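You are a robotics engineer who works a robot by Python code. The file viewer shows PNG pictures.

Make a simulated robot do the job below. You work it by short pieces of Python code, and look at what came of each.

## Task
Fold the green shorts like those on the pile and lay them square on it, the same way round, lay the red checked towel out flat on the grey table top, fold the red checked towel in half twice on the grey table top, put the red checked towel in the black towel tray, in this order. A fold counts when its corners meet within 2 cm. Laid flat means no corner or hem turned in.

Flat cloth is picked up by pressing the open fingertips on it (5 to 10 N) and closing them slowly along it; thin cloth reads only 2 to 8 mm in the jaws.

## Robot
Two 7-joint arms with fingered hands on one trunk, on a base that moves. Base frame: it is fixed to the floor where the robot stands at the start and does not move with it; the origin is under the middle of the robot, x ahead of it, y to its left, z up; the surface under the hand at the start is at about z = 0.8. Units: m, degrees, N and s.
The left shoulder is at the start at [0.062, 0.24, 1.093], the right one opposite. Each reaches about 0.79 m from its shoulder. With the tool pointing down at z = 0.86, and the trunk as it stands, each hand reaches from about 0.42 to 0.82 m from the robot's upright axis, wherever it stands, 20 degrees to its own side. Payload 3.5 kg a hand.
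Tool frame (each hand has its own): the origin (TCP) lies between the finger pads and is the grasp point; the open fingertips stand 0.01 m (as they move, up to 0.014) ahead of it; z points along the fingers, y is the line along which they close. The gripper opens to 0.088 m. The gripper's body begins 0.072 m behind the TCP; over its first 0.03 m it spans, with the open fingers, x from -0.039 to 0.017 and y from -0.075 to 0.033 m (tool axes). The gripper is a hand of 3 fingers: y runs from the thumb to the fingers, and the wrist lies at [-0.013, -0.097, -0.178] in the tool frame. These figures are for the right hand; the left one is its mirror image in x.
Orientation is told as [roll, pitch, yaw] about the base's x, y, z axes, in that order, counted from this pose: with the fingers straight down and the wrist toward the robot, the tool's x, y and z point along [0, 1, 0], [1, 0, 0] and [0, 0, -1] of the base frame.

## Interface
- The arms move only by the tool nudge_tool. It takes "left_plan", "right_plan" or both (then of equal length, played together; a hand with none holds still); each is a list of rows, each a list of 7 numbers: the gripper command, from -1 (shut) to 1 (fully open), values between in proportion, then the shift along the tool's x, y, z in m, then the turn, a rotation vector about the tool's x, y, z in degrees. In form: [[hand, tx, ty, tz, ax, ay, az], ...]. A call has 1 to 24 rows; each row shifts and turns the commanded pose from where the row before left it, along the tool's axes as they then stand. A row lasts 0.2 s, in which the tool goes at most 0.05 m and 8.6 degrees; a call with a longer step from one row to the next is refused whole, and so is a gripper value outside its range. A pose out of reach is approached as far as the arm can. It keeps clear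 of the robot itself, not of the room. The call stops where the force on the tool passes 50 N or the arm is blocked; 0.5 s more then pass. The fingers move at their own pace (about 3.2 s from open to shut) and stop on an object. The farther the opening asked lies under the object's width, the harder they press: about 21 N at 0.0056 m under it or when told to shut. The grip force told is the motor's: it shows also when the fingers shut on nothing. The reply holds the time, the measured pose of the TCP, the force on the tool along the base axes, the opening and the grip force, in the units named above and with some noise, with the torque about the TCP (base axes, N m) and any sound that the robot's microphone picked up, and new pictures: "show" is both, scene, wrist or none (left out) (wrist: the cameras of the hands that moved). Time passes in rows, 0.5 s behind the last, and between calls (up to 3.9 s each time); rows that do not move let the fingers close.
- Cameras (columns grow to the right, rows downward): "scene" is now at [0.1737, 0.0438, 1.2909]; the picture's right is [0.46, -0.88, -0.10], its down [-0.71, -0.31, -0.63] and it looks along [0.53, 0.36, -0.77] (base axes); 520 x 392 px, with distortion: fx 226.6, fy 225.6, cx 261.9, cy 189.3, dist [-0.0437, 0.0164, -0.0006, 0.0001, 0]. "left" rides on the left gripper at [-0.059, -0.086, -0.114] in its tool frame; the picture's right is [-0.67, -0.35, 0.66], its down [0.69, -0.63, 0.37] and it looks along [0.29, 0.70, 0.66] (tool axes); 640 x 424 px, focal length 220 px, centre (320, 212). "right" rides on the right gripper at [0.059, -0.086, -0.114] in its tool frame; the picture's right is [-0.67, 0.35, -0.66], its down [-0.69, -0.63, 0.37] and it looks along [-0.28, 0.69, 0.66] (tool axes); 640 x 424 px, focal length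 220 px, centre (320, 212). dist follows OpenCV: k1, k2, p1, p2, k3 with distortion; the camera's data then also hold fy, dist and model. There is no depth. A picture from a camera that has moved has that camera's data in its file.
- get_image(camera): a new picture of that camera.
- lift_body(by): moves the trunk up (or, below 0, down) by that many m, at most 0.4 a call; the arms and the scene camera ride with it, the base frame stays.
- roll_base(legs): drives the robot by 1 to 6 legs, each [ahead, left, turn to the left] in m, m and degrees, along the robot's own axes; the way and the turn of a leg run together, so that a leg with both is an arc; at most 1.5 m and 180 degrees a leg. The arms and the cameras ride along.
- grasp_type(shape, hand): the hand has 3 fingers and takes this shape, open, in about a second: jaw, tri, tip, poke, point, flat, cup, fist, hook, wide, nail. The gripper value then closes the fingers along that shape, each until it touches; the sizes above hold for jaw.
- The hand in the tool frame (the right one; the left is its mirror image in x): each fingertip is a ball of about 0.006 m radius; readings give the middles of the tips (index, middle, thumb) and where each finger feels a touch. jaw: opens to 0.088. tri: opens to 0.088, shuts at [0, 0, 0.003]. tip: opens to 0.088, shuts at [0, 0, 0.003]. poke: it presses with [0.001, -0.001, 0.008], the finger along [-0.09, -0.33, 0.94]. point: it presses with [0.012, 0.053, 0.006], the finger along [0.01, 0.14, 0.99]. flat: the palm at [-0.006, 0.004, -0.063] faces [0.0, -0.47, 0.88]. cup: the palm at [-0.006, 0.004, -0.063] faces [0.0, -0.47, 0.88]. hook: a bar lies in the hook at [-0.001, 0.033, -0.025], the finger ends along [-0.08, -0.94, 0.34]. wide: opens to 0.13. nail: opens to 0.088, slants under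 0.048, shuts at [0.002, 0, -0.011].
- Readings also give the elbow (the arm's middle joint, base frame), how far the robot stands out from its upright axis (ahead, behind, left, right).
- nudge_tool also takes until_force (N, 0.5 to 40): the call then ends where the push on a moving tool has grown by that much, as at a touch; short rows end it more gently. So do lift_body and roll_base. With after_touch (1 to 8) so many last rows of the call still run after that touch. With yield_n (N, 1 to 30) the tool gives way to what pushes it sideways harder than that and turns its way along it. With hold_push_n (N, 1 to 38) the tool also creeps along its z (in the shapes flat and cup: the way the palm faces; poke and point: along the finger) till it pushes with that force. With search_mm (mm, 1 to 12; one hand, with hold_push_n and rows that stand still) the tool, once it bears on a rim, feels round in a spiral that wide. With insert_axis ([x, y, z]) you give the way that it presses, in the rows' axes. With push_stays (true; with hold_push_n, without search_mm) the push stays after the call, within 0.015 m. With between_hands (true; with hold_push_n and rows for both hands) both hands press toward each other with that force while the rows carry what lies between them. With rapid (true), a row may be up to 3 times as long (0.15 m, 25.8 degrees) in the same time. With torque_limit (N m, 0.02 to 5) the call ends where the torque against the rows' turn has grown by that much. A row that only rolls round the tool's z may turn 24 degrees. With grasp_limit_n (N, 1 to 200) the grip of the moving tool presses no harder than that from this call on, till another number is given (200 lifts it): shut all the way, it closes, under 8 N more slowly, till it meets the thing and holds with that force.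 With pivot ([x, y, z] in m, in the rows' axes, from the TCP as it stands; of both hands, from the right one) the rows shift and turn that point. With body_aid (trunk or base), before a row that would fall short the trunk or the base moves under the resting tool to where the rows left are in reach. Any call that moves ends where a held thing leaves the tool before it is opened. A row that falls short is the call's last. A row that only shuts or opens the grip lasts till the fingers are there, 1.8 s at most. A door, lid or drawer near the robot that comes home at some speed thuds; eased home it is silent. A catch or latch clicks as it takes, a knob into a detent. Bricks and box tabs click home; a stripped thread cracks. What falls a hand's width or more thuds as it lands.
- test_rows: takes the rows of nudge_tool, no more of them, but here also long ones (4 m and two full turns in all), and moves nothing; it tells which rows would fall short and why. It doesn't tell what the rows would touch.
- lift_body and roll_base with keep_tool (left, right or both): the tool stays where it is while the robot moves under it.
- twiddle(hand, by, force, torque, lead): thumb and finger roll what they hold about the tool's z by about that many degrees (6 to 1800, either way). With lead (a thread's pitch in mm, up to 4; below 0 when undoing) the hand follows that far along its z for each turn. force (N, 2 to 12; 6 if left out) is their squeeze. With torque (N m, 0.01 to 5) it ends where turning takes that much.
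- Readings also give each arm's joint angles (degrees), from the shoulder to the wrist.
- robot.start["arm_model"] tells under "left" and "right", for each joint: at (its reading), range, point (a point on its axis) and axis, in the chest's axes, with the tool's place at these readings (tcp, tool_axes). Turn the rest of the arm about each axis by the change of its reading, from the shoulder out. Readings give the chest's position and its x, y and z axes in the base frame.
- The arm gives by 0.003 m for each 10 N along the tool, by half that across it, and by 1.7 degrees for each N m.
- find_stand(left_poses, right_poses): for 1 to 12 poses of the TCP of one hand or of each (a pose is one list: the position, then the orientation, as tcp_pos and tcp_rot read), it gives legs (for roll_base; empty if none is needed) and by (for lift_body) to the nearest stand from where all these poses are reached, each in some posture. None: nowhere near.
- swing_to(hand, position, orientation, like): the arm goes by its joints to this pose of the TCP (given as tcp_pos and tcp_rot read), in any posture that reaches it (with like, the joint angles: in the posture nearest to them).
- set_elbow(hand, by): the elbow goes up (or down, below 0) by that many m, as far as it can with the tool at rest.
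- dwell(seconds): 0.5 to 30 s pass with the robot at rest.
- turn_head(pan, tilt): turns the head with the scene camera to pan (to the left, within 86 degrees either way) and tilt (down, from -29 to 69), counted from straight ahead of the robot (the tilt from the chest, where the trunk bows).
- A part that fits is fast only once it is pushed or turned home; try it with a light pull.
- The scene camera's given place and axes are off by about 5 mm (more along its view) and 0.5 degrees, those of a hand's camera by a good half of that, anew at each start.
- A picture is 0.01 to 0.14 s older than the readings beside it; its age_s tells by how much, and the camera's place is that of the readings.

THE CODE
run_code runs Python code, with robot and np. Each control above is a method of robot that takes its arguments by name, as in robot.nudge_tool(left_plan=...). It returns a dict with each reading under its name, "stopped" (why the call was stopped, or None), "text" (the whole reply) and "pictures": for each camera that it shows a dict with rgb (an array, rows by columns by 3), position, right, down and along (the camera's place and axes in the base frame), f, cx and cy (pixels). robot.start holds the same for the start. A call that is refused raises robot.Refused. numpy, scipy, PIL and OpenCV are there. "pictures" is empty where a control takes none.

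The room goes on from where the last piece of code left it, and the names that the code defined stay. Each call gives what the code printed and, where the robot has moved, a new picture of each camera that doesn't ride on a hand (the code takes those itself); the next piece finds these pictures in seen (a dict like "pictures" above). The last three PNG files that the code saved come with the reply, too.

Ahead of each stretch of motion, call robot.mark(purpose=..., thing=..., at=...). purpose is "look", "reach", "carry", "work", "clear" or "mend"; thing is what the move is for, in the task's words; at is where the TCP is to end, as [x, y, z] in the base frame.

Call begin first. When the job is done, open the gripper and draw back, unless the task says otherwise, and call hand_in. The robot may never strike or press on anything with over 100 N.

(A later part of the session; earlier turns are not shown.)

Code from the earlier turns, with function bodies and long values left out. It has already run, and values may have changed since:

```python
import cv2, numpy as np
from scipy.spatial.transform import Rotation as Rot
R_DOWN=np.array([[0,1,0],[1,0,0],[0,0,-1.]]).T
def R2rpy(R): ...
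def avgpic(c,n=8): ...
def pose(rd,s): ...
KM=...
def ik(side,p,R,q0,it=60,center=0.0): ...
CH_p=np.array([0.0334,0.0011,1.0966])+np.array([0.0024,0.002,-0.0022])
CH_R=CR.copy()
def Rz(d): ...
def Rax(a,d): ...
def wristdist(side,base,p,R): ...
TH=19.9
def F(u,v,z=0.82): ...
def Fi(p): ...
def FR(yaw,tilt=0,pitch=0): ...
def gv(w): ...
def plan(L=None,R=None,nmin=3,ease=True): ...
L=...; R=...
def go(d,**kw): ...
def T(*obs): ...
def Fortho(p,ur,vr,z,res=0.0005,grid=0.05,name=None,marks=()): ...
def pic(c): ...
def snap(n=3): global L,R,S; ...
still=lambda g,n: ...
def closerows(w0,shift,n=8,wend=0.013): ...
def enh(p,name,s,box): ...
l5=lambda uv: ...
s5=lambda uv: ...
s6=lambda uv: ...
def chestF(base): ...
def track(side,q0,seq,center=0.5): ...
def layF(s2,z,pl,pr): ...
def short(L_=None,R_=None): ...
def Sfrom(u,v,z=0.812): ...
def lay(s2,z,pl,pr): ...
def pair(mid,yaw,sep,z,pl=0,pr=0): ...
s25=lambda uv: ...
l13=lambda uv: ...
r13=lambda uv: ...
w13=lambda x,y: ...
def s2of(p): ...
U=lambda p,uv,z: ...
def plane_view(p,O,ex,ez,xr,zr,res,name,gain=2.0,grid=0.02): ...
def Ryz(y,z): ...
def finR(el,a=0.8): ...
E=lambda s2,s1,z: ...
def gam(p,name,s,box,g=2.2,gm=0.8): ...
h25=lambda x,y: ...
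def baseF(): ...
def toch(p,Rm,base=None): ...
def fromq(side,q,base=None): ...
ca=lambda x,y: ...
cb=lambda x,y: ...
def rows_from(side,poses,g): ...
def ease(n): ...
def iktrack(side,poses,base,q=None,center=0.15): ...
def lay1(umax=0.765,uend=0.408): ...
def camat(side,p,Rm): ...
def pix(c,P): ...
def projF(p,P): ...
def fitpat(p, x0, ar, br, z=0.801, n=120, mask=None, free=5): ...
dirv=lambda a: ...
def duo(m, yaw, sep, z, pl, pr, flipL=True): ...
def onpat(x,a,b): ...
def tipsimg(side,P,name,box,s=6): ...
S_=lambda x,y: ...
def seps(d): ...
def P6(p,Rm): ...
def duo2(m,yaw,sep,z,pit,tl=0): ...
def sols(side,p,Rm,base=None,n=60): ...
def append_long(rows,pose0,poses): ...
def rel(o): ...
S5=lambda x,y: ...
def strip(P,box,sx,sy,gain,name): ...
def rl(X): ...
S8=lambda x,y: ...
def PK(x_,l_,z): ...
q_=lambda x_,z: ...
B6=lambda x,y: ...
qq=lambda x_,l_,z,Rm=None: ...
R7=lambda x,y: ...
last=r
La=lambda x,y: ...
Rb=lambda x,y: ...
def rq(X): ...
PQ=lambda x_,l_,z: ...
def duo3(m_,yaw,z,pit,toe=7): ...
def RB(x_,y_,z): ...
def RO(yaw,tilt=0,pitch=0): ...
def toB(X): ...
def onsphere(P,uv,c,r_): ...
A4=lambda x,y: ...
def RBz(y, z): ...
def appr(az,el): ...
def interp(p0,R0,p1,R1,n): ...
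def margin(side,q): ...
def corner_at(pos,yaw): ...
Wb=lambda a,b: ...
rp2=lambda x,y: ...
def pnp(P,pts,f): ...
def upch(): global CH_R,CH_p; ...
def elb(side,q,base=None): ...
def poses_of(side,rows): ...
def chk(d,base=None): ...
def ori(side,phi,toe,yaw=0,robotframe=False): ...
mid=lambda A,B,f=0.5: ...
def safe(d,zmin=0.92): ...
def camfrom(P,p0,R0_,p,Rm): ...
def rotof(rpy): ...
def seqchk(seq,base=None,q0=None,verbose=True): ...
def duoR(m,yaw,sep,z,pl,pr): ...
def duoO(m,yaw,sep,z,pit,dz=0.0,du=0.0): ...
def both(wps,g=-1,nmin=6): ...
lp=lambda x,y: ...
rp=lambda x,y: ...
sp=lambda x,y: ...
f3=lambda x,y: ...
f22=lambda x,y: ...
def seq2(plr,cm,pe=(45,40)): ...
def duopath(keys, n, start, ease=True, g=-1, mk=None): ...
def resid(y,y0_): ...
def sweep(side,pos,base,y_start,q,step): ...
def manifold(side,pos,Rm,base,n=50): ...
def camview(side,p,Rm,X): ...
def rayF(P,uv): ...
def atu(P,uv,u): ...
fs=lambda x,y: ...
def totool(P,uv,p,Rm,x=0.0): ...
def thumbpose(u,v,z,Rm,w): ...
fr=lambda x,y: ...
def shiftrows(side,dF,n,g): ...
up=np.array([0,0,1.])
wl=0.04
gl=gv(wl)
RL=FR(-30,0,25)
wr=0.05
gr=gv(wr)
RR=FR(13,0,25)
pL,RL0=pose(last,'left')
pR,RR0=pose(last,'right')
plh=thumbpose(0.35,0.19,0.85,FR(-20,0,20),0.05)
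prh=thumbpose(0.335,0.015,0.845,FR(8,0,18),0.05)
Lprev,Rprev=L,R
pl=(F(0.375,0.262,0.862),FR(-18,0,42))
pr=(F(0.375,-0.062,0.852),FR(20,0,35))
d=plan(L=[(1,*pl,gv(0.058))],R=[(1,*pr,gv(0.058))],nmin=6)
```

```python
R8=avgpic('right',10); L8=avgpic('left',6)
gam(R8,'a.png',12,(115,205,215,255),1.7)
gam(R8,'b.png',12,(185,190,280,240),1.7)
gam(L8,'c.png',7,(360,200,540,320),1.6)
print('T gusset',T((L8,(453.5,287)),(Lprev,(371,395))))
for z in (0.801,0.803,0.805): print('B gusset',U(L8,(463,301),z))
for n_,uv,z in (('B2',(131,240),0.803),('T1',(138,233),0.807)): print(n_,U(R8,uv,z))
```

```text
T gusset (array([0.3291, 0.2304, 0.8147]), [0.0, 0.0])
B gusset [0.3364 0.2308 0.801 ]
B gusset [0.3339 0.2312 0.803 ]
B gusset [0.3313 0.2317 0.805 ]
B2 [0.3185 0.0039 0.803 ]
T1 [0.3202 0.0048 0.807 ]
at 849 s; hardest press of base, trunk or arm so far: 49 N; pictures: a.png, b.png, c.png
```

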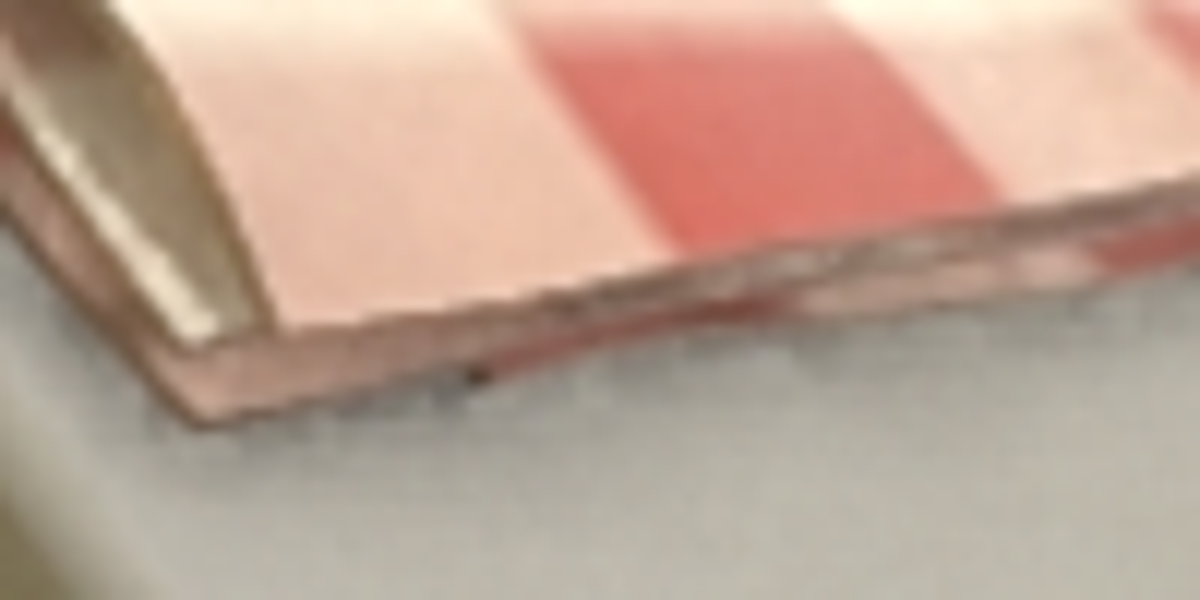

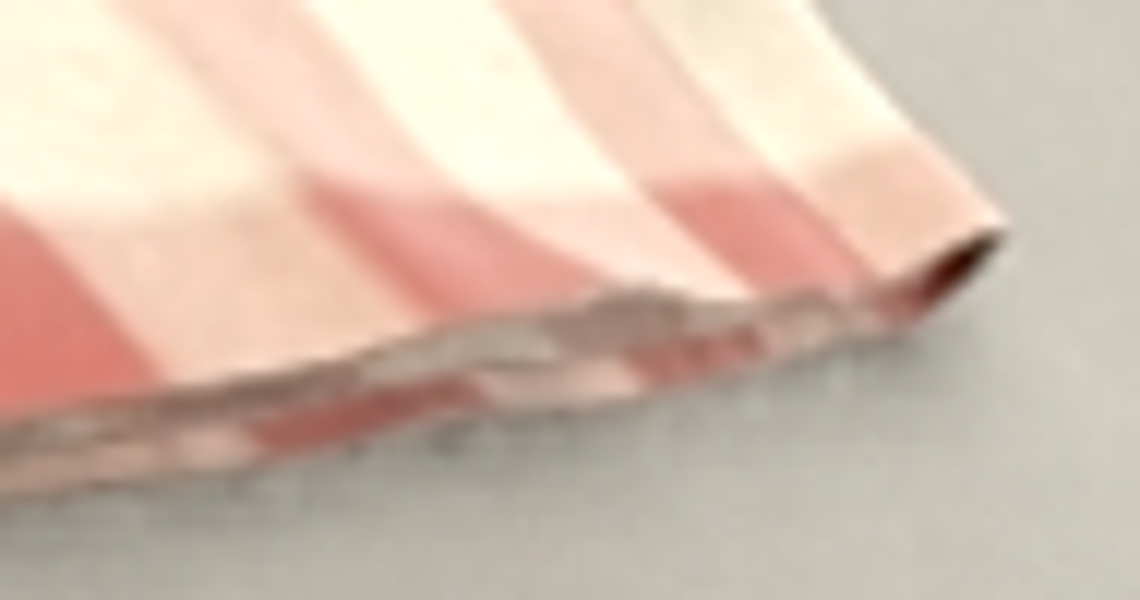

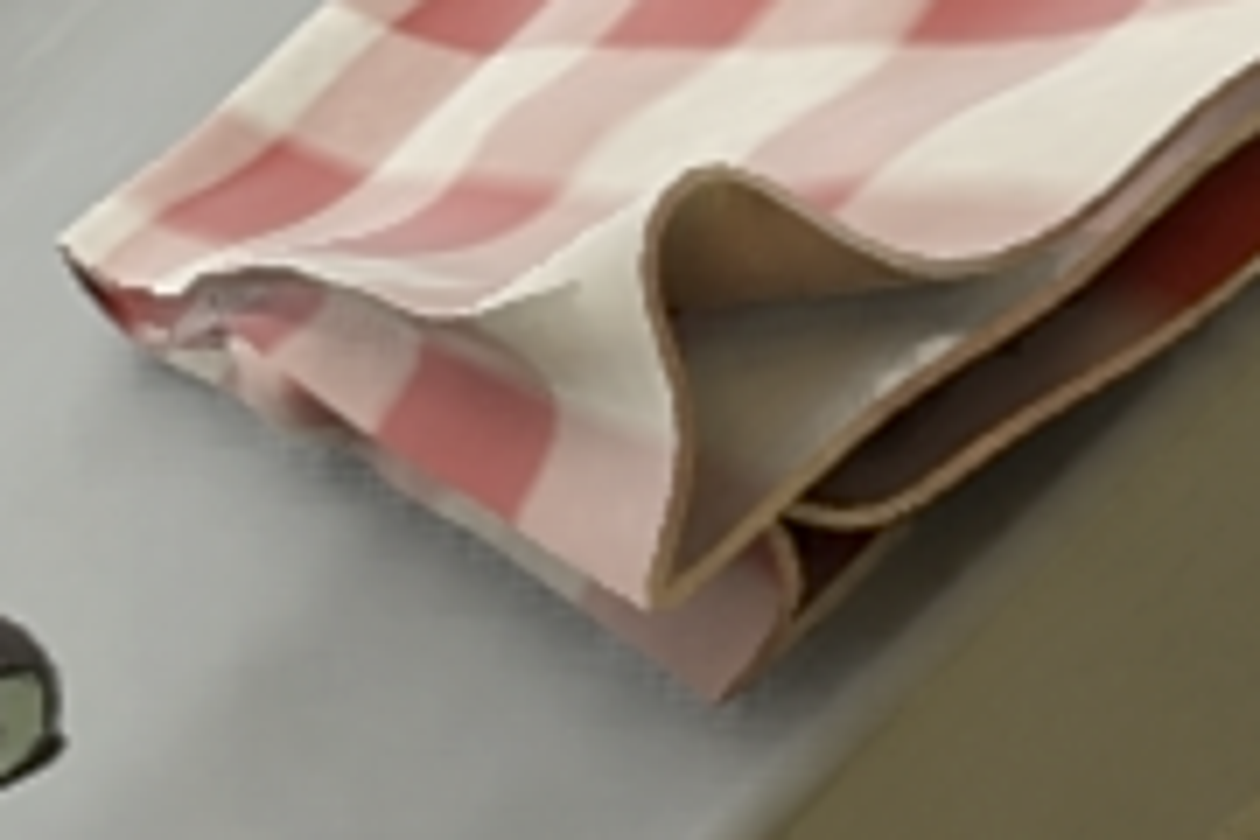

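```python
px=lambda x,y:(115+x/12-0.5,205+y/12-0.5)
C={}
for n_,uv,z in (('B2',px(200,425),0.8015),('T2',px(190,348),0.8045),('T1',px(280,330),0.8075),('B1',px(475,378),0.8005)):
    C[n_]=U(R8,uv,z); print(n_,C[n_])
import itertools
for a_,b_ in itertools.combinations(C,2): print(a_,b_,round(100*np.linalg.norm(C[a_]-C[b_]),2))
for x,y in ((690,255),(1005,200)): print('T1 stripe',U(R8,px(x,y),0.807))
for x,y in ((800,315),(1095,275)): print('B1 stripe',U(R8,px(x,y),0.8005))
print('T1',T((R8,px(280,330)),(Lprev,(616,84))),'B2',T((R8,px(200,425)),(Lprev,(626,85))))
Fortho(R8,(0.30,0.52),(-0.02,0.04),0.802,res=0.0002,grid=0.02,name='a.png')
gam(Lprev,'b.png',14,(580,70,640,120),1.7)
```

```text
B2 [0.3201 0.0048 0.8015]
T2 [0.3191 0.0069 0.8045]
T1 [0.32   0.0051 0.8075]
B1 [0.3345 0.0052 0.8005]
B2 T2 0.38
B2 T1 0.6
B2 B1 1.44
T2 T1 0.36
T2 B1 1.6
T1 B1 1.61
T1 stripe [0.3429 0.0062 0.807 ]
T1 stripe [0.367  0.0069 0.807 ]
B1 stripe [0.3552 0.0054 0.8005]
B1 stripe [0.3795 0.0044 0.8005]
T1 (array([0.3232, 0.0068, 0.8051]), [0.0004, 0.0004]) B2 (array([0.3207, 0.0049, 0.8014]), [0.0004, 0.0004])
at 849 s; hardest press of base, trunk or arm so far: 49 N; pictures: a.png, b.png
```

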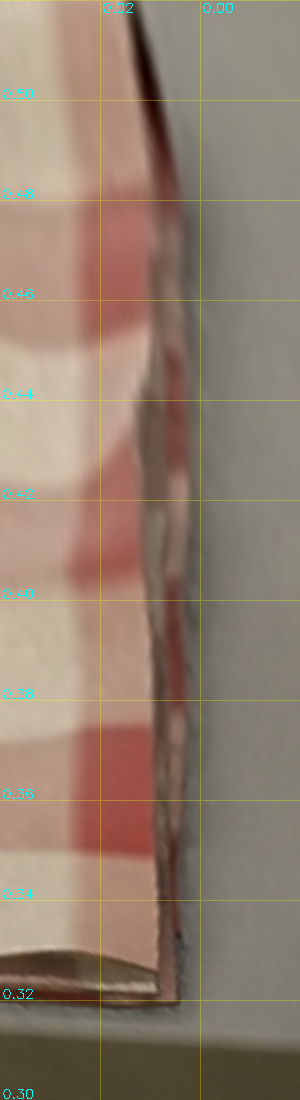

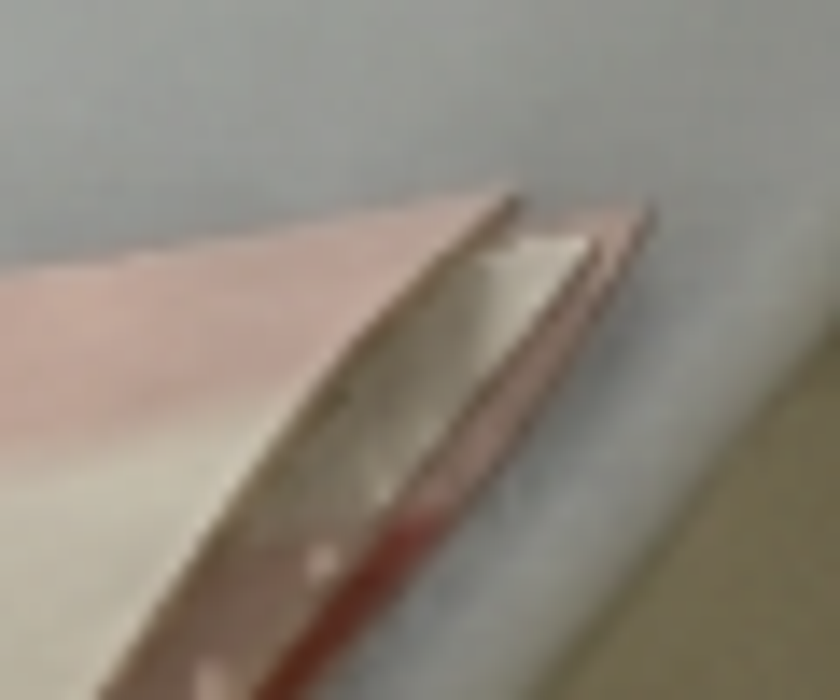

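```python
print(last['text'])
print('bulge top',T((L8,(462.9,224)),(Lprev,(380,340))))
gam(S,'a.png',4,(0,40,260,290),1.5)
```

```text
clock: 848.8
left_tcp_pos: [0.2641, 0.3735, 0.8619]
left_tcp_rot: [0.3, -42.1, 1.5]
left_ft_force: [-0.6, 2.5, -0.4]
left_torque: [0.06, -0.45, -0.25]
left_gripper_width: 0.0568
left_grip_force: 0.0
left_shape: jaw
left_fingertips: [[-0.0046, 0.0344, 0.0032], [0.0089, 0.0346, 0.0029], [-0.0002, -0.0364, 0.002]]
left_joint angles: [34.0, 54.8, -48.3, 107.4, -16.7, -38.4, 96.6]
left_elbow: [-0.182, 0.507, 0.984]
right_tcp_pos: [0.3739, 0.0682, 0.8526]
right_tcp_rot: [-0.1, -34.9, 39.8]
right_ft_force: [-1.2, -0.1, -1.3]
right_torque: [0.14, -0.14, -0.09]
right_gripper_width: 0.0564
right_grip_force: 0.1
right_shape: jaw
right_fingertips: [[0.0053, 0.0343, 0.003], [-0.0097, 0.0346, 0.0029], [-0.0002, -0.036, 0.0014]]
right_joint angles: [32.4, 43.0, -39.0, 105.5, 8.5, -41.2, 64.3]
right_elbow: [0.111, -0.315, 0.943]
left joints allow a turn about the tool's z of: [280.0, -110.0]
right joints allow a turn about the tool's z of: [80.0, -290.0]
trunk travel left (down, up): [-0.224, 0.231]
robot x, y, heading: [-0.218, 0.0122, 19.3]
stands out: [0.62, 0.25, 0.53, 0.49]
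chest position: [-0.2042, 0.0148, 1.1473]
chest axes: [[0.9343, 0.3265, -0.1433], [-0.3299, 0.944, -0.0002], [0.1352, 0.0474, 0.9897]]
head pan, tilt: [-0.1, 44.0]
hardest press of base, trunk or arm so far: 49 N
stops so far: 1
bulge top (array([0.3332, 0.2032, 0.8294]), [0.0007, 0.0007])
at 849 s; hardest press of base, trunk or arm so far: 49 N; pictures: a.png
```

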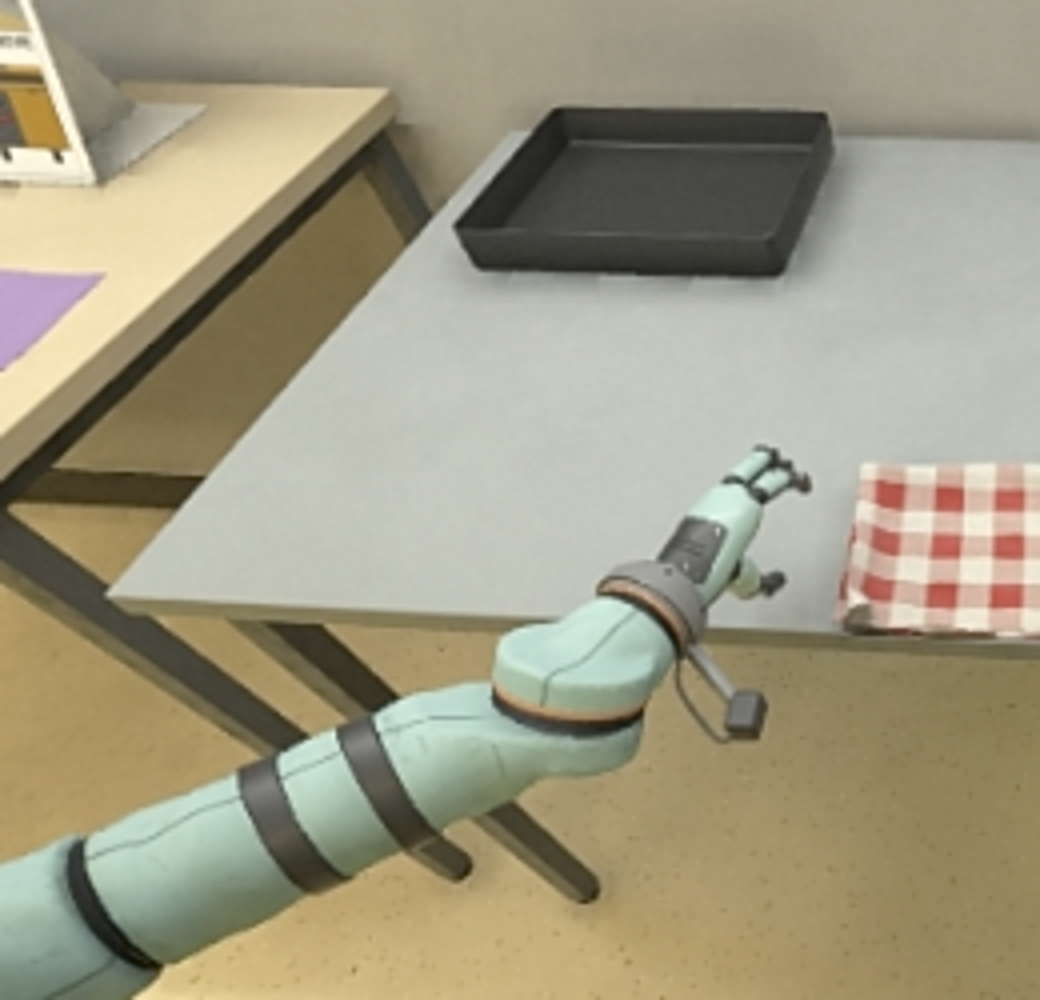

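```python
print('grey leg foot',U(S,(147.5,263.75),0.0),'wood leg foot',U(S,(115,258),0.0))
print('table corner',U(S,(27,189),0.799))
for nm,uv in (('NL',(455/4,40+225/4)),('NR',(778/4,40+236/4)),('FR',(828/4,40+112/4)),('FL',(555/4,40+108/4))): print(nm,U(S,uv,0.85))
for nm,uv in (('bNL',(478/4,40+268/4)),('bNR',(778/4,40+275/4)),('floorFL',(570/4,40+141/4)),('floorFR',(815/4,40+147/4))): print(nm,U(S,uv,0.802))
def P6(p,Rm): return list(map(float,p))+list(map(float,R2rpy(Rm)))
try: R2rpy
except NameError:
    def R2rpy(Rm): return Rot.from_matrix(Rm@R_DOWN.T).as_euler('xyz',degrees=True)
print(R2rpy(pose(last,'right')[1]),last['right_tcp_rot'])
def tposes(u,z,pit,yl=-3.5,yr=-3.5,vc=0.506,sep=0.17):
    m=np.array([u,vc-0.061*(u-0.927)]); n=dirv(86.5)*sep/2
    return (F(*(m+n),z),FR(yl,0,pit)),(F(*(m-n),z),FR(yr,0,pit))
for W in ([tposes(0.985,0.91,42),tposes(0.91,0.815,15),tposes(0.885,0.815,0)],[tposes(0.885,0.815,0)],[tposes(0.985,0.91,42)],[tposes(0.885,0.815,0,-20,13)]):
    r_=robot.find_stand(left_poses=[P6(*w_[0]) for w_ in W],right_poses=[P6(*w_[1]) for w_ in W]); print(r_['text'] if isinstance(r_,dict) and 'text' in r_ else r_)
```

```text
grey leg foot [0.4075 0.7575 0.    ] wood leg foot [0.4426 0.9692 0.    ]
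table corner [0.3665 0.8019 0.799 ]
NL [0.8066 0.6764 0.85  ]
NR [0.7786 0.339  0.85  ]
FR [1.0483 0.3271 0.85  ]
FL [1.0667 0.6585 0.85  ]
bNL [0.8039 0.675  0.802 ]
bNR [0.7844 0.3509 0.802 ]
floorFL [1.0836 0.6652 0.802 ]
floorFR [1.0608 0.3536 0.802 ]
[ -0.1 -34.9  39.8] [-0.1, -34.9, 39.8]
legs: [[0.45, 0.375, 0.0]]
by: -0.1
legs: [[0.45, 0.375, 0.0]]
by: -0.1
legs: [[0.45, 0.375, 0.0]]
by: -0.1
legs: [[0.45, 0.375, 0.0]]
by: -0.1
at 849 s; hardest press of base, trunk or arm so far: 49 N; pictures: scene
```

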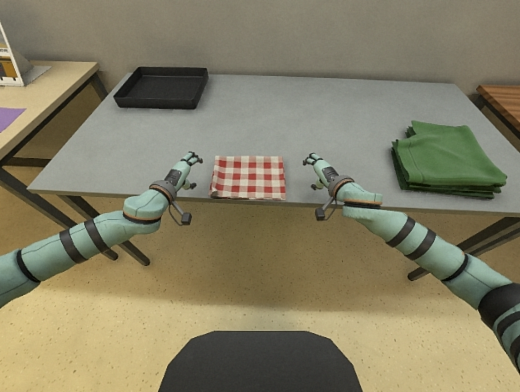

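```python
st=robot.start
print(st['chest position'],st['chest axes'],st.get('trunk travel left (down, up)'),st.get('stands out'))
print(CH_p,CH_R); upch(); print(CH_p,CH_R)
for s in ('left','right'): print(s,KM[s]['P'].round(3).tolist(),KM[s]['lim'].tolist())
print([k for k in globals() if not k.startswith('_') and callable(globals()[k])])
bu,bv,bp=baseF()
for ahead,z,pit in ((0.77,0.815,0),(0.80,0.815,0),(0.83,0.815,0),(0.87,0.91,42),(0.90,0.91,42),(0.93,0.91,42),(0.87,0.91,25),(0.87,1.0,42)):
    Wl=(F(bu+ahead,bv+0.085,z),FR(0,0,pit)); Wr=(F(bu+ahead,bv-0.085,z),FR(0,0,pit))
    r_=robot.find_stand(left_poses=[P6(*Wl)],right_poses=[P6(*Wr)]); print(ahead,z,pit,r_['text'].replace('\n',' '))
```

```text
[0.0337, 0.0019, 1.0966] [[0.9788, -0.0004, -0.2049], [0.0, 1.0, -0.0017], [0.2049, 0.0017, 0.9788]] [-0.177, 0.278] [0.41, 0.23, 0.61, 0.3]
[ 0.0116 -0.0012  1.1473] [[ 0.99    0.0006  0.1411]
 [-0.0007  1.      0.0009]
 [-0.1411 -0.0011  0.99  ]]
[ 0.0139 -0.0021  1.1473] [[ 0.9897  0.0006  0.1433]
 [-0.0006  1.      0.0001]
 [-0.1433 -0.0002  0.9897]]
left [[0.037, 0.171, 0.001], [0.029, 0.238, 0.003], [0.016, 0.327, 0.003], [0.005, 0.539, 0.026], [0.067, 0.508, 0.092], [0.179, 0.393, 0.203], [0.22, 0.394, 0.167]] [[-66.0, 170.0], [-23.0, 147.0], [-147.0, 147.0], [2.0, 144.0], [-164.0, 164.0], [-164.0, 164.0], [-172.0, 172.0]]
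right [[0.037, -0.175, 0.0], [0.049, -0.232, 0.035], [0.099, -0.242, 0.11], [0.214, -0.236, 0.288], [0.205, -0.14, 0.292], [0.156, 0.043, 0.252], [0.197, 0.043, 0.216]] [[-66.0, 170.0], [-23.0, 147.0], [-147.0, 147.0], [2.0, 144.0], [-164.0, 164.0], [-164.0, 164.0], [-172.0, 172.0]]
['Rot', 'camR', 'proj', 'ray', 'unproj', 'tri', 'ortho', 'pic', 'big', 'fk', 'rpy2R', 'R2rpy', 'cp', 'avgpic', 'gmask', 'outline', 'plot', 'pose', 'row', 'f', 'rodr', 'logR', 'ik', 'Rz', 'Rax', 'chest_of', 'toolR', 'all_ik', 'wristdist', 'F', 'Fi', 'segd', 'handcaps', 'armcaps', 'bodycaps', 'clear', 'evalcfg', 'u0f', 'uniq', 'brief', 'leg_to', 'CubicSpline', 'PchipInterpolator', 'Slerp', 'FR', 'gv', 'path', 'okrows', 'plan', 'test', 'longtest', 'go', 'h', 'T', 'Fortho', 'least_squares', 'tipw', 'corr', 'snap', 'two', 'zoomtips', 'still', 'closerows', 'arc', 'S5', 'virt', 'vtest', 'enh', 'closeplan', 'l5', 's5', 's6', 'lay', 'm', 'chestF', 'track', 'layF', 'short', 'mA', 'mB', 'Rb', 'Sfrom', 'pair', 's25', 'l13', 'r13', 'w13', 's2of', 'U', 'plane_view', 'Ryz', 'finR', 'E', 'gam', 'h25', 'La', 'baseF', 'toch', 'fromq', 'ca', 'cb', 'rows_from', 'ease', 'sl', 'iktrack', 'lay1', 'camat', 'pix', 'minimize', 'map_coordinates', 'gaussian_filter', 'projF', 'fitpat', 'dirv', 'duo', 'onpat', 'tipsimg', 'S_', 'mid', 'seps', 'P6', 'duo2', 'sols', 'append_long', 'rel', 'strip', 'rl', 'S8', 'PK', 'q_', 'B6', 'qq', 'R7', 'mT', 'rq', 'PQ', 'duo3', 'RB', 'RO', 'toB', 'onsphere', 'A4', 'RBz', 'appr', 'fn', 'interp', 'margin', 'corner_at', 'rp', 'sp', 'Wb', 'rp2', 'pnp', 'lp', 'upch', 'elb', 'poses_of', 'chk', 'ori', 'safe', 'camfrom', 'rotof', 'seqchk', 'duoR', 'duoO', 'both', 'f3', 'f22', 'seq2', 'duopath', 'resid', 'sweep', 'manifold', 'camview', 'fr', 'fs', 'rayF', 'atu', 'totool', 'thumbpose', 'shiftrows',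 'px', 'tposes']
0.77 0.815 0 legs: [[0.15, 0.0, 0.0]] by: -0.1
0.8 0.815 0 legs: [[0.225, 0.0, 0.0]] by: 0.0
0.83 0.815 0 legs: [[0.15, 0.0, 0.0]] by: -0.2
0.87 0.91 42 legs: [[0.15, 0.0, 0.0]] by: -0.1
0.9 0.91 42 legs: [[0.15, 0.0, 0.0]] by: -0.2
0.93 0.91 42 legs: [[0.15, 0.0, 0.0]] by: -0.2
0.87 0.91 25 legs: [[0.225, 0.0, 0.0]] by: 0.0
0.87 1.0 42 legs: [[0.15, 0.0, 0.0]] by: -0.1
at 849 s; hardest press of base, trunk or arm so far: 49 N; pictures: scene
```

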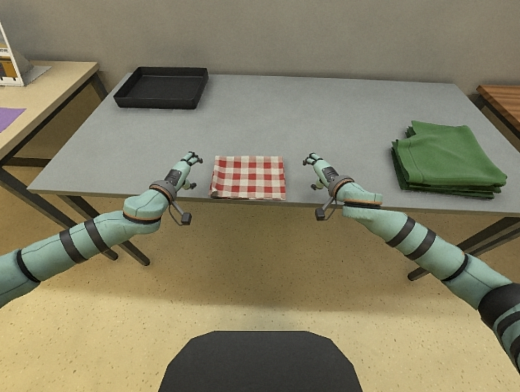

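```python
def setch(z):
    global CH_p,CH_R
    k=(1.1473-z)/0.0507; CH_p=np.array([0.013+0.0207*k,0,z]); CH_R=Rax([0,1,0],8.2+3.62*k)
B1_=(0.117,0.52,-3)
for zc in (1.0,0.97,0.94):
    setch(zc); print('chest z',zc)
    for nm,W in (('touch .99',tposes(0.99,0.91,42,-10,3,vc=0.495)),('touch .965',tposes(0.965,0.91,42,-10,3,vc=0.495)),('down .90 p15',tposes(0.90,0.818,15,-10,3,vc=0.495)),('down .885 p0',tposes(0.885,0.815,0,-10,3,vc=0.495))):
        print('  ',nm,[round(wristdist(s,B1_,Fi(W[i][0]),Rz(-TH)@W[i][1]),3) for i,s in enumerate(('left','right'))],[round(ik(s,*toch(W[i][0],W[i][1],B1_),np.array([90,30,-80,40,30,-40,60.]),center=0.05)[1],4) for i,s in enumerate(('left','right'))])
setch(0.97)
for nm,W in (('touch',tposes(0.975,0.91,42,-10,3,vc=0.495)),('down',tposes(0.885,0.815,0,-10,3,vc=0.495))):
    for i,s in enumerate(('left','right')):
        print(nm,s)
        for z,q in manifold(s,*W[i],B1_,n=30): print('    el z %.3f'%z,q.round(0).astype(int).tolist(),'m',round(margin(s,q)))
upch()
```

```text
chest z 1.0
   touch .99 [np.float64(0.584), np.float64(0.59)] [np.float64(0.0), np.float64(0.0)]
   touch .965 [np.float64(0.559), np.float64(0.565)] [np.float64(0.0), np.float64(0.0)]
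   down .90 p15 [np.float64(0.547), np.float64(0.554)] [np.float64(0.0), np.float64(0.0)]
   down .885 p0 [np.float64(0.574), np.float64(0.581)] [np.float64(0.0), np.float64(0.0)]
chest z 0.97
   touch .99 [np.float64(0.573), np.float64(0.578)] [np.float64(0.0), np.float64(0.0)]
   touch .965 [np.float64(0.548), np.float64(0.554)] [np.float64(0.0), np.float64(0.0)]
   down .90 p15 [np.float64(0.535), np.float64(0.542)] [np.float64(0.0), np.float64(0.0)]
   down .885 p0 [np.float64(0.564), np.float64(0.571)] [np.float64(0.0), np.float64(0.0)]
chest z 0.94
   touch .99 [np.float64(0.563), np.float64(0.569)] [np.float64(0.0), np.float64(0.0)]
   touch .965 [np.float64(0.539), np.float64(0.545)] [np.float64(0.0), np.float64(0.0)]
   down .90 p15 [np.float64(0.525), np.float64(0.532)] [np.float64(0.0), np.float64(0.0)]
   down .885 p0 [np.float64(0.556), np.float64(0.563)] [np.float64(0.0), np.float64(0.0)]
touch left
    el z 0.848 [85, 6, 12, 61, 162, 51, 171] m 1
    el z 0.860 [84, 19, -10, 61, 17, -51, 37] m 42
    el z 0.872 [94, -10, 47, 62, 153, 47, 143] m 11
    el z 0.896 [89, 31, -34, 62, 24, -49, 56] m 54
    el z 0.949 [99, 40, -60, 62, 29, -45, 76] m 60
    el z 1.026 [116, 44, -97, 62, 31, -38, 104] m 50
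    el z 1.083 [132, 37, -132, 62, 27, -30, 136] m 15
touch right
    el z 0.857 [88, -2, 20, 58, 152, 48, 171] m 1
    el z 0.857 [88, -2, 21, 58, -4, -48, 15] m 21
    el z 0.878 [88, 20, -21, 58, 14, -52, 50] m 43
    el z 0.880 [96, -13, 48, 59, -13, -43, -6] m 10
    el z 0.935 [98, 33, -53, 59, 25, -50, 75] m 56
    el z 1.027 [118, 38, -99, 59, 34, -41, 106] m 48
    el z 1.064 [128, 34, -121, 59, -163, 36, -75] m 1
    el z 1.073 [130, 33, -127, 59, 36, -34, 128] m 20
down left
    el z 0.862 [87, 7, 10, 59, 147, 104, 152] m 17
    el z 0.886 [89, 23, -20, 59, 58, -98, 52] m 46
    el z 0.930 [96, 34, -46, 59, 75, -87, 58] m 57
    el z 1.020 [115, 42, -90, 60, -116, 63, -154] m 18
    el z 1.036 [119, 42, -99, 60, 102, -58, 59] m 48
    el z 1.062 [126, 40, -114, 60, -93, 49, -150] m 22
    el z 1.101 [137, 30, -146, 59, 147, -32, 37] m 1
down right
    el z 0.871 [91, 0, 17, 55, 138, 101, 154] m 18
    el z 0.880 [90, 13, -10, 55, 163, 101, 168] m 1
    el z 0.884 [90, 15, -14, 55, 49, -100, 52] m 38
    el z 0.914 [95, 25, -36, 56, 65, -93, 60] m 48
    el z 0.937 [99, 30, -49, 56, -158, 87, -169] m 3
    el z 1.004 [113, 36, -84, 56, 93, -69, 65] m 54
    el z 1.025 [118, 36, -95, 56, -114, 62, -150] m 22
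    el z 1.063 [128, 33, -117, 56, -91, 50, -147] m 25
    el z 1.070 [130, 32, -123, 56, 120, -47, 57] m 24
    el z 1.094 [137, 24, -146, 55, -50, 35, -155] m 1
    el z 1.094 [137, 24, -146, 55, 147, -35, 43] m 1
at 849 s; hardest press of base, trunk or arm so far: 49 N; pictures: none, as the robot has not moved
```

```python
w0=0.056; g0=gv(w0)
PLp=(F(0.388,0.180,0.822),FR(-6,0,0)); PRp=(F(0.3815,0.032,0.822),FR(2,0,0))
d=plan(L=[(0.65,F(0.388,0.186,0.856),FR(-8,0,8),g0),(1,*PLp,g0)],R=[(0.65,F(0.381,0.024,0.850),FR(5,0,7),g0),(1,*PRp,g0)],nmin=9)
robot.mark(purpose='reach',thing='red checked towel',at=list(map(float,F(0.3815,0.032,0.812))))
if safe(d,0.9):
    r=go(d)
    snap(3)
    Fortho(R,(0.30,0.44),(-0.02,0.16),0.805,res=0.0002,grid=0.02,name='a.png')
    gam(L,'b.png',2,(0,0,640,424),1.6); gam(R,'c.png',2,(0,0,640,424),1.6)
```

```text
left 9 ikerr 0.0 margin 37.0 elbow z over table 9 min 0.99 end q [62, 38, -59, 88, 56, -79, 81]
right 9 ikerr 0.0 margin 39.0 elbow z over table 9 min 0.937 end q [53, 17, -40, 83, 43, -95, 77]
SAFE
L F [0.3882 0.18   0.8223] rot [-0.2, 0.1, 14.0] f [-1.6, 2.6, 0.8] w 0.0558 gf 0.1 q [62.9, 38.7, -60.5, 89.3, 56.6, -79.3, 83.2]
R F [0.3818 0.0325 0.8221] rot [0.0, -0.1, 21.8] f [0.5, -0.6, -0.3] w 0.0558 gf 0.0 q [52.1, 17.2, -38.5, 84.4, 42.8, -95.8, 76.7]
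base F [-0.2008  0.0857] -0.6 chest [-0.2028, 0.0154, 1.1464] head [-0.1, 44.0] t 851.2 stopped None
  >> left joints allow a turn about the tool's z of: [110.0, -100.0]
  >> right joints allow a turn about the tool's z of: [40.0, -110.0]
  >> hardest press of base, trunk or arm so far: 49 N
  >> stops so far: 1
at 851 s; hardest press of base, trunk or arm so far: 49 N; pictures: scene, a.png, b.png, c.png
```

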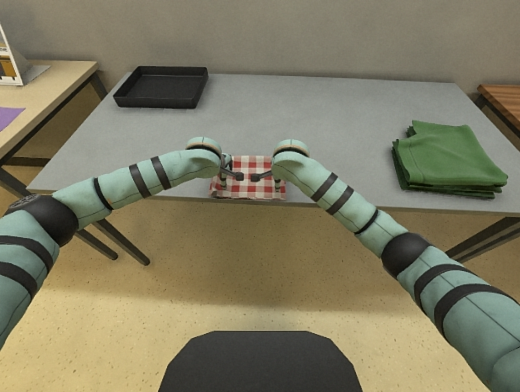

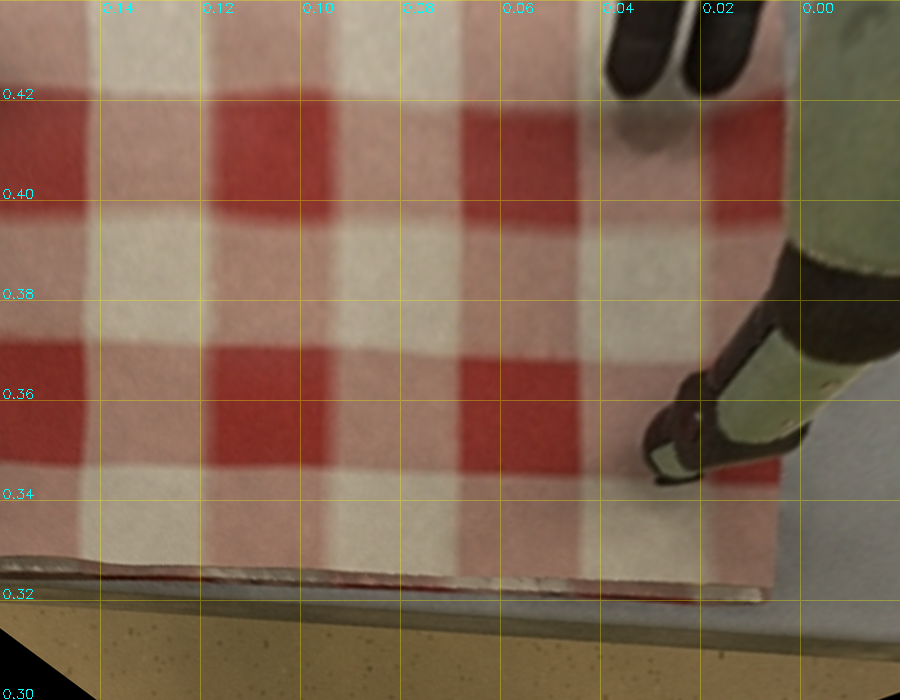

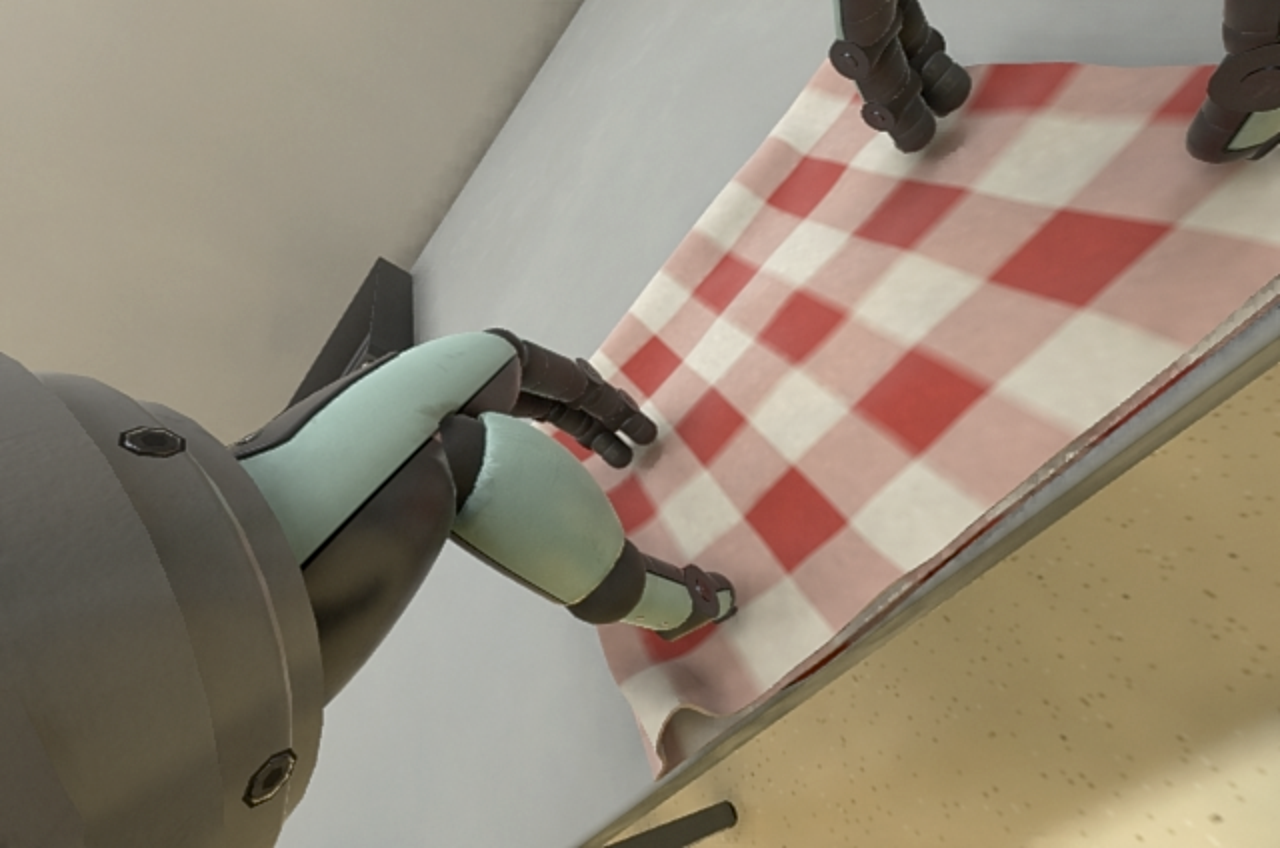

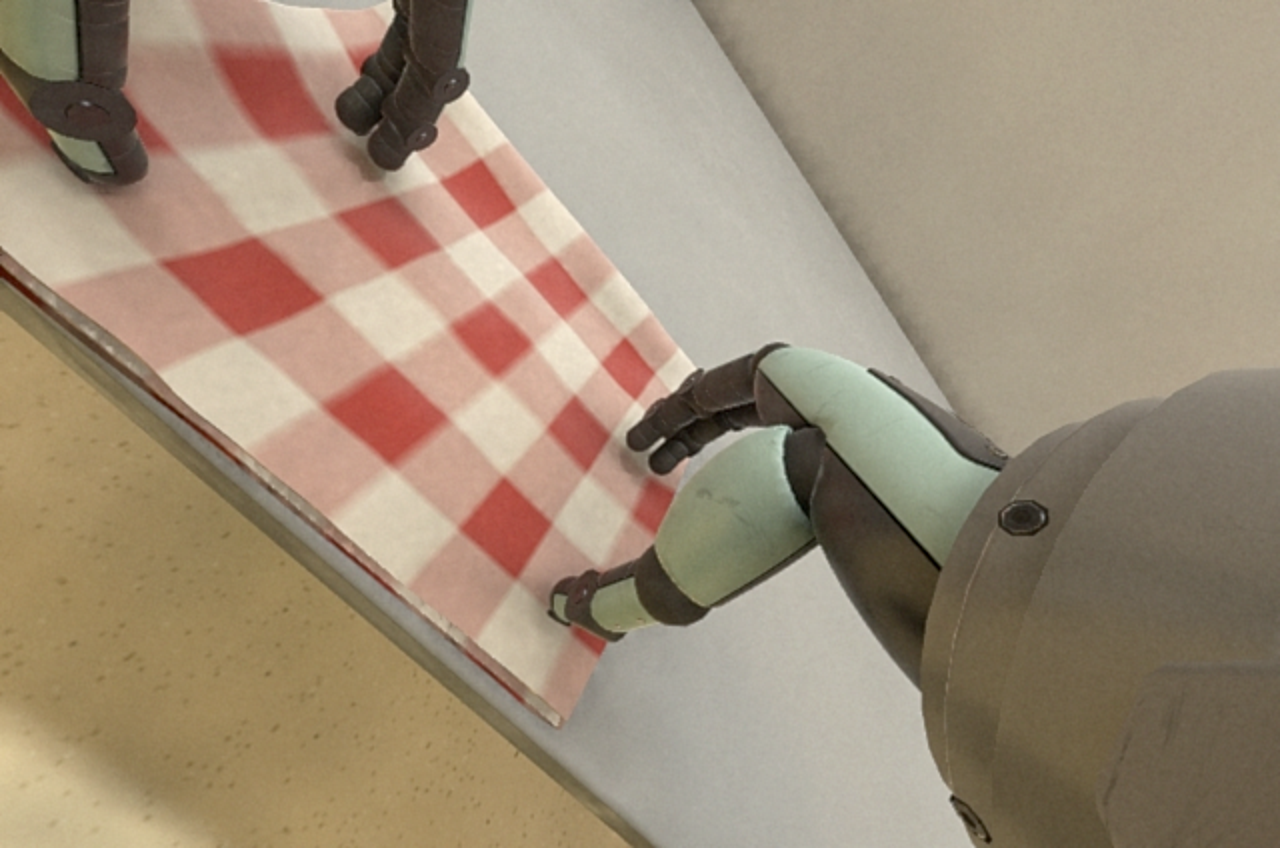

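```python
r=go({s+'_plan':shiftrows(s,(0,0,-0.008),2,g0) for s in('left','right')})
cr=closerows(w0,-0.5,n=10,wend=0.015)
def inward(rows,sg): return [[r_[0],sg*0.0002 if i<10 else 0]+list(r_[2:]) for i,r_ in enumerate(rows)]
r=go({'left_plan':still(g0,4)+inward(cr,-1),'right_plan':still(g0,4)+inward(cr,+1)},hold_push_n=8)
snap(3)
print(last['left_fingertips'],last['right_fingertips'])
gam(L,'b.png',2,(0,0,640,424),1.6); gam(R,'c.png',2,(0,0,640,424),1.6)
```

```text
L F [0.3887 0.18   0.8146] rot [-0.2, 0.0, 14.0] f [-0.7, 2.7, -1.0] w 0.0558 gf 0.1 q [63.1, 38.5, -61.9, 88.3, 55.6, -77.5, 83.3]
R F [0.3819 0.0323 0.8145] rot [0.0, -0.2, 21.8] f [0.0, -1.4, 0.8] w 0.0558 gf 0.2 q [51.7, 17.1, -39.1, 83.4, 41.7, -94.0, 76.2]
base F [-0.2008  0.0857] -0.6 chest [-0.2032, 0.0154, 1.147] head [-0.1, 44.0] t 852.0 stopped None
  >> left joints allow a turn about the tool's z of: [100.0, -100.0]
  >> right joints allow a turn about the tool's z of: [40.0, -110.0]
  >> hardest press of base, trunk or arm so far: 49 N
  >> stops so far: 1
L F [0.3764 0.1791 0.8113] rot [-0.3, -0.4, 14.0] f [1.6, 4.3, 8.5] w 0.011 gf 21.2 q [61.6, 38.9, -62.0, 90.8, 54.2, -78.4, 85.3]
R F [0.3704 0.0352 0.8116] rot [0.2, -0.5, 21.9] f [1.2, 1.9, 9.7] w 0.0112 gf 20.9 q [50.0, 17.0, -39.5, 85.6, 40.7, -94.7, 77.3]
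base F [-0.2008  0.0857] -0.6 chest [-0.2054, 0.0146, 1.1471] head [-0.1, 44.0] t 856.1 stopped None
  >> left_mean force: [1.93, 5.55, 8.71]
  >> right_mean force: [1.65, 1.26, 9.65]
  >> left joints allow a turn about the tool's z of: [110.0, -70.0]
  >> right joints allow a turn about the tool's z of: [40.0, -110.0]
  >> hardest press of base, trunk or arm so far: 49 N
  >> stops so far: 1
[[-0.0065, 0.0106, 0.0028], [0.0087, 0.0105, 0.0019], [-0.0019, -0.0039, -0.0005]] [[0.0007, 0.0099, 0.0019], [-0.0099, 0.0103, 0.0024], [0.0, -0.0043, -0.0003]]
at 856 s; hardest press of base, trunk or arm so far: 49 N; pictures: scene, b.png, c.png
```

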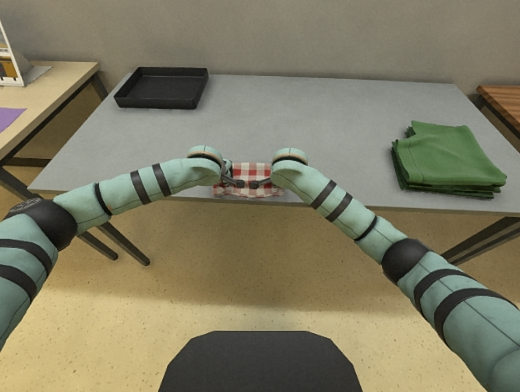

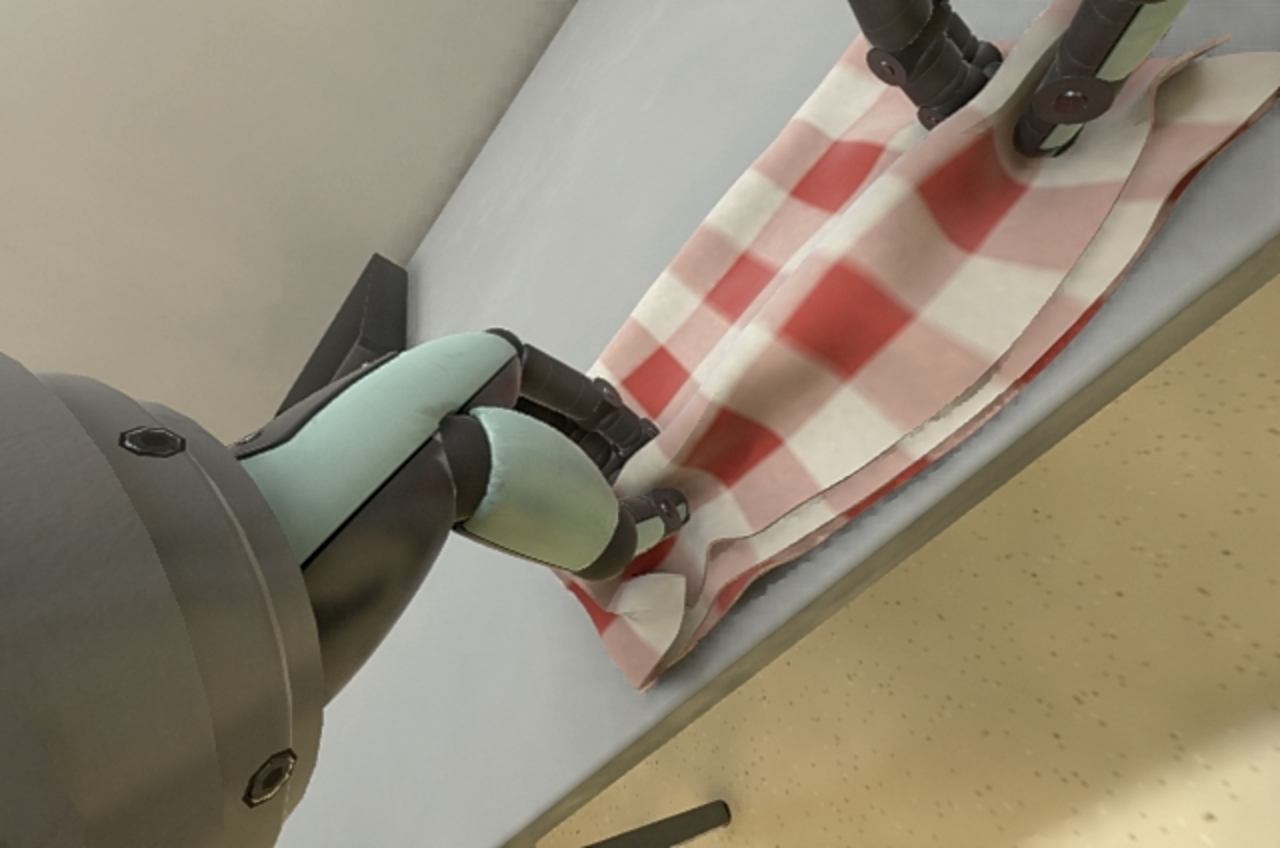

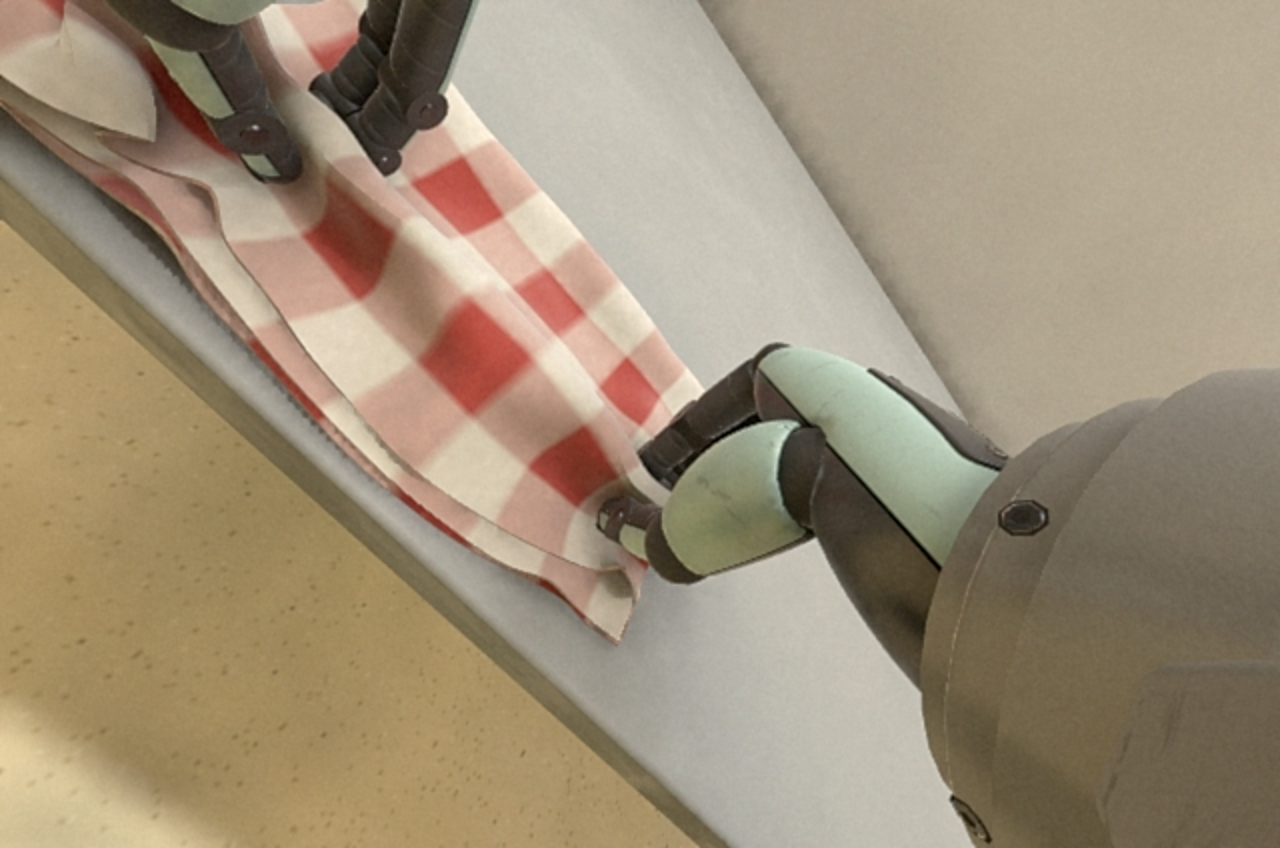

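```python
pL,RL0=pose(last,'left'); pR,RR0=pose(last,'right')
sep0=np.linalg.norm(pL-pR); print(sep0)
def carry(u,v,z,pit,yaw=-2,sep=0.1445):
    n=dirv(yaw+90)*sep/2; m=np.array([u,v])
    return (F(*(m+n),z),FR(yaw-4,0,pit)),(F(*(m-n),z),FR(yaw+4,0,pit))
W1=carry(0.380,0.107,0.828,3); W2=carry(0.392,0.107,0.848,12)
robot.mark(purpose='carry',thing='red checked towel',at=list(map(float,F(0.885,0.42,0.815))))
r=go(both([(0.5,W1),(1,W2)],nmin=6))
snap(3)
gam(L,'b.png',2,(0,0,640,424),1.6); gam(R,'c.png',2,(0,0,640,424),1.6)
```

```text
0.14396621131362733
L F [0.3945 0.18   0.8433] rot [0.3, -11.6, 13.8] f [1.4, 1.9, -3.4] w 0.01 gf 20.7 q [60.2, 40.8, -60.4, 96.5, 42.0, -77.4, 89.7]
R F [0.3888 0.0341 0.843 ] rot [-0.3, -11.7, 22.1] f [-1.1, -0.8, -1.9] w 0.01 gf 20.8 q [49.5, 19.0, -40.9, 91.1, 30.6, -90.3, 79.0]
base F [-0.2008  0.0857] -0.6 chest [-0.203, 0.0152, 1.1469] head [-0.1, 44.0] t 858.0 stopped None
  >> left joints allow a turn about the tool's z of: [50.0, -110.0]
  >> right joints allow a turn about the tool's z of: [70.0, -130.0]
  >> hardest press of base, trunk or arm so far: 49 N
  >> stops so far: 1
at 858 s; hardest press of base, trunk or arm so far: 49 N; pictures: scene, b.png, c.png
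```

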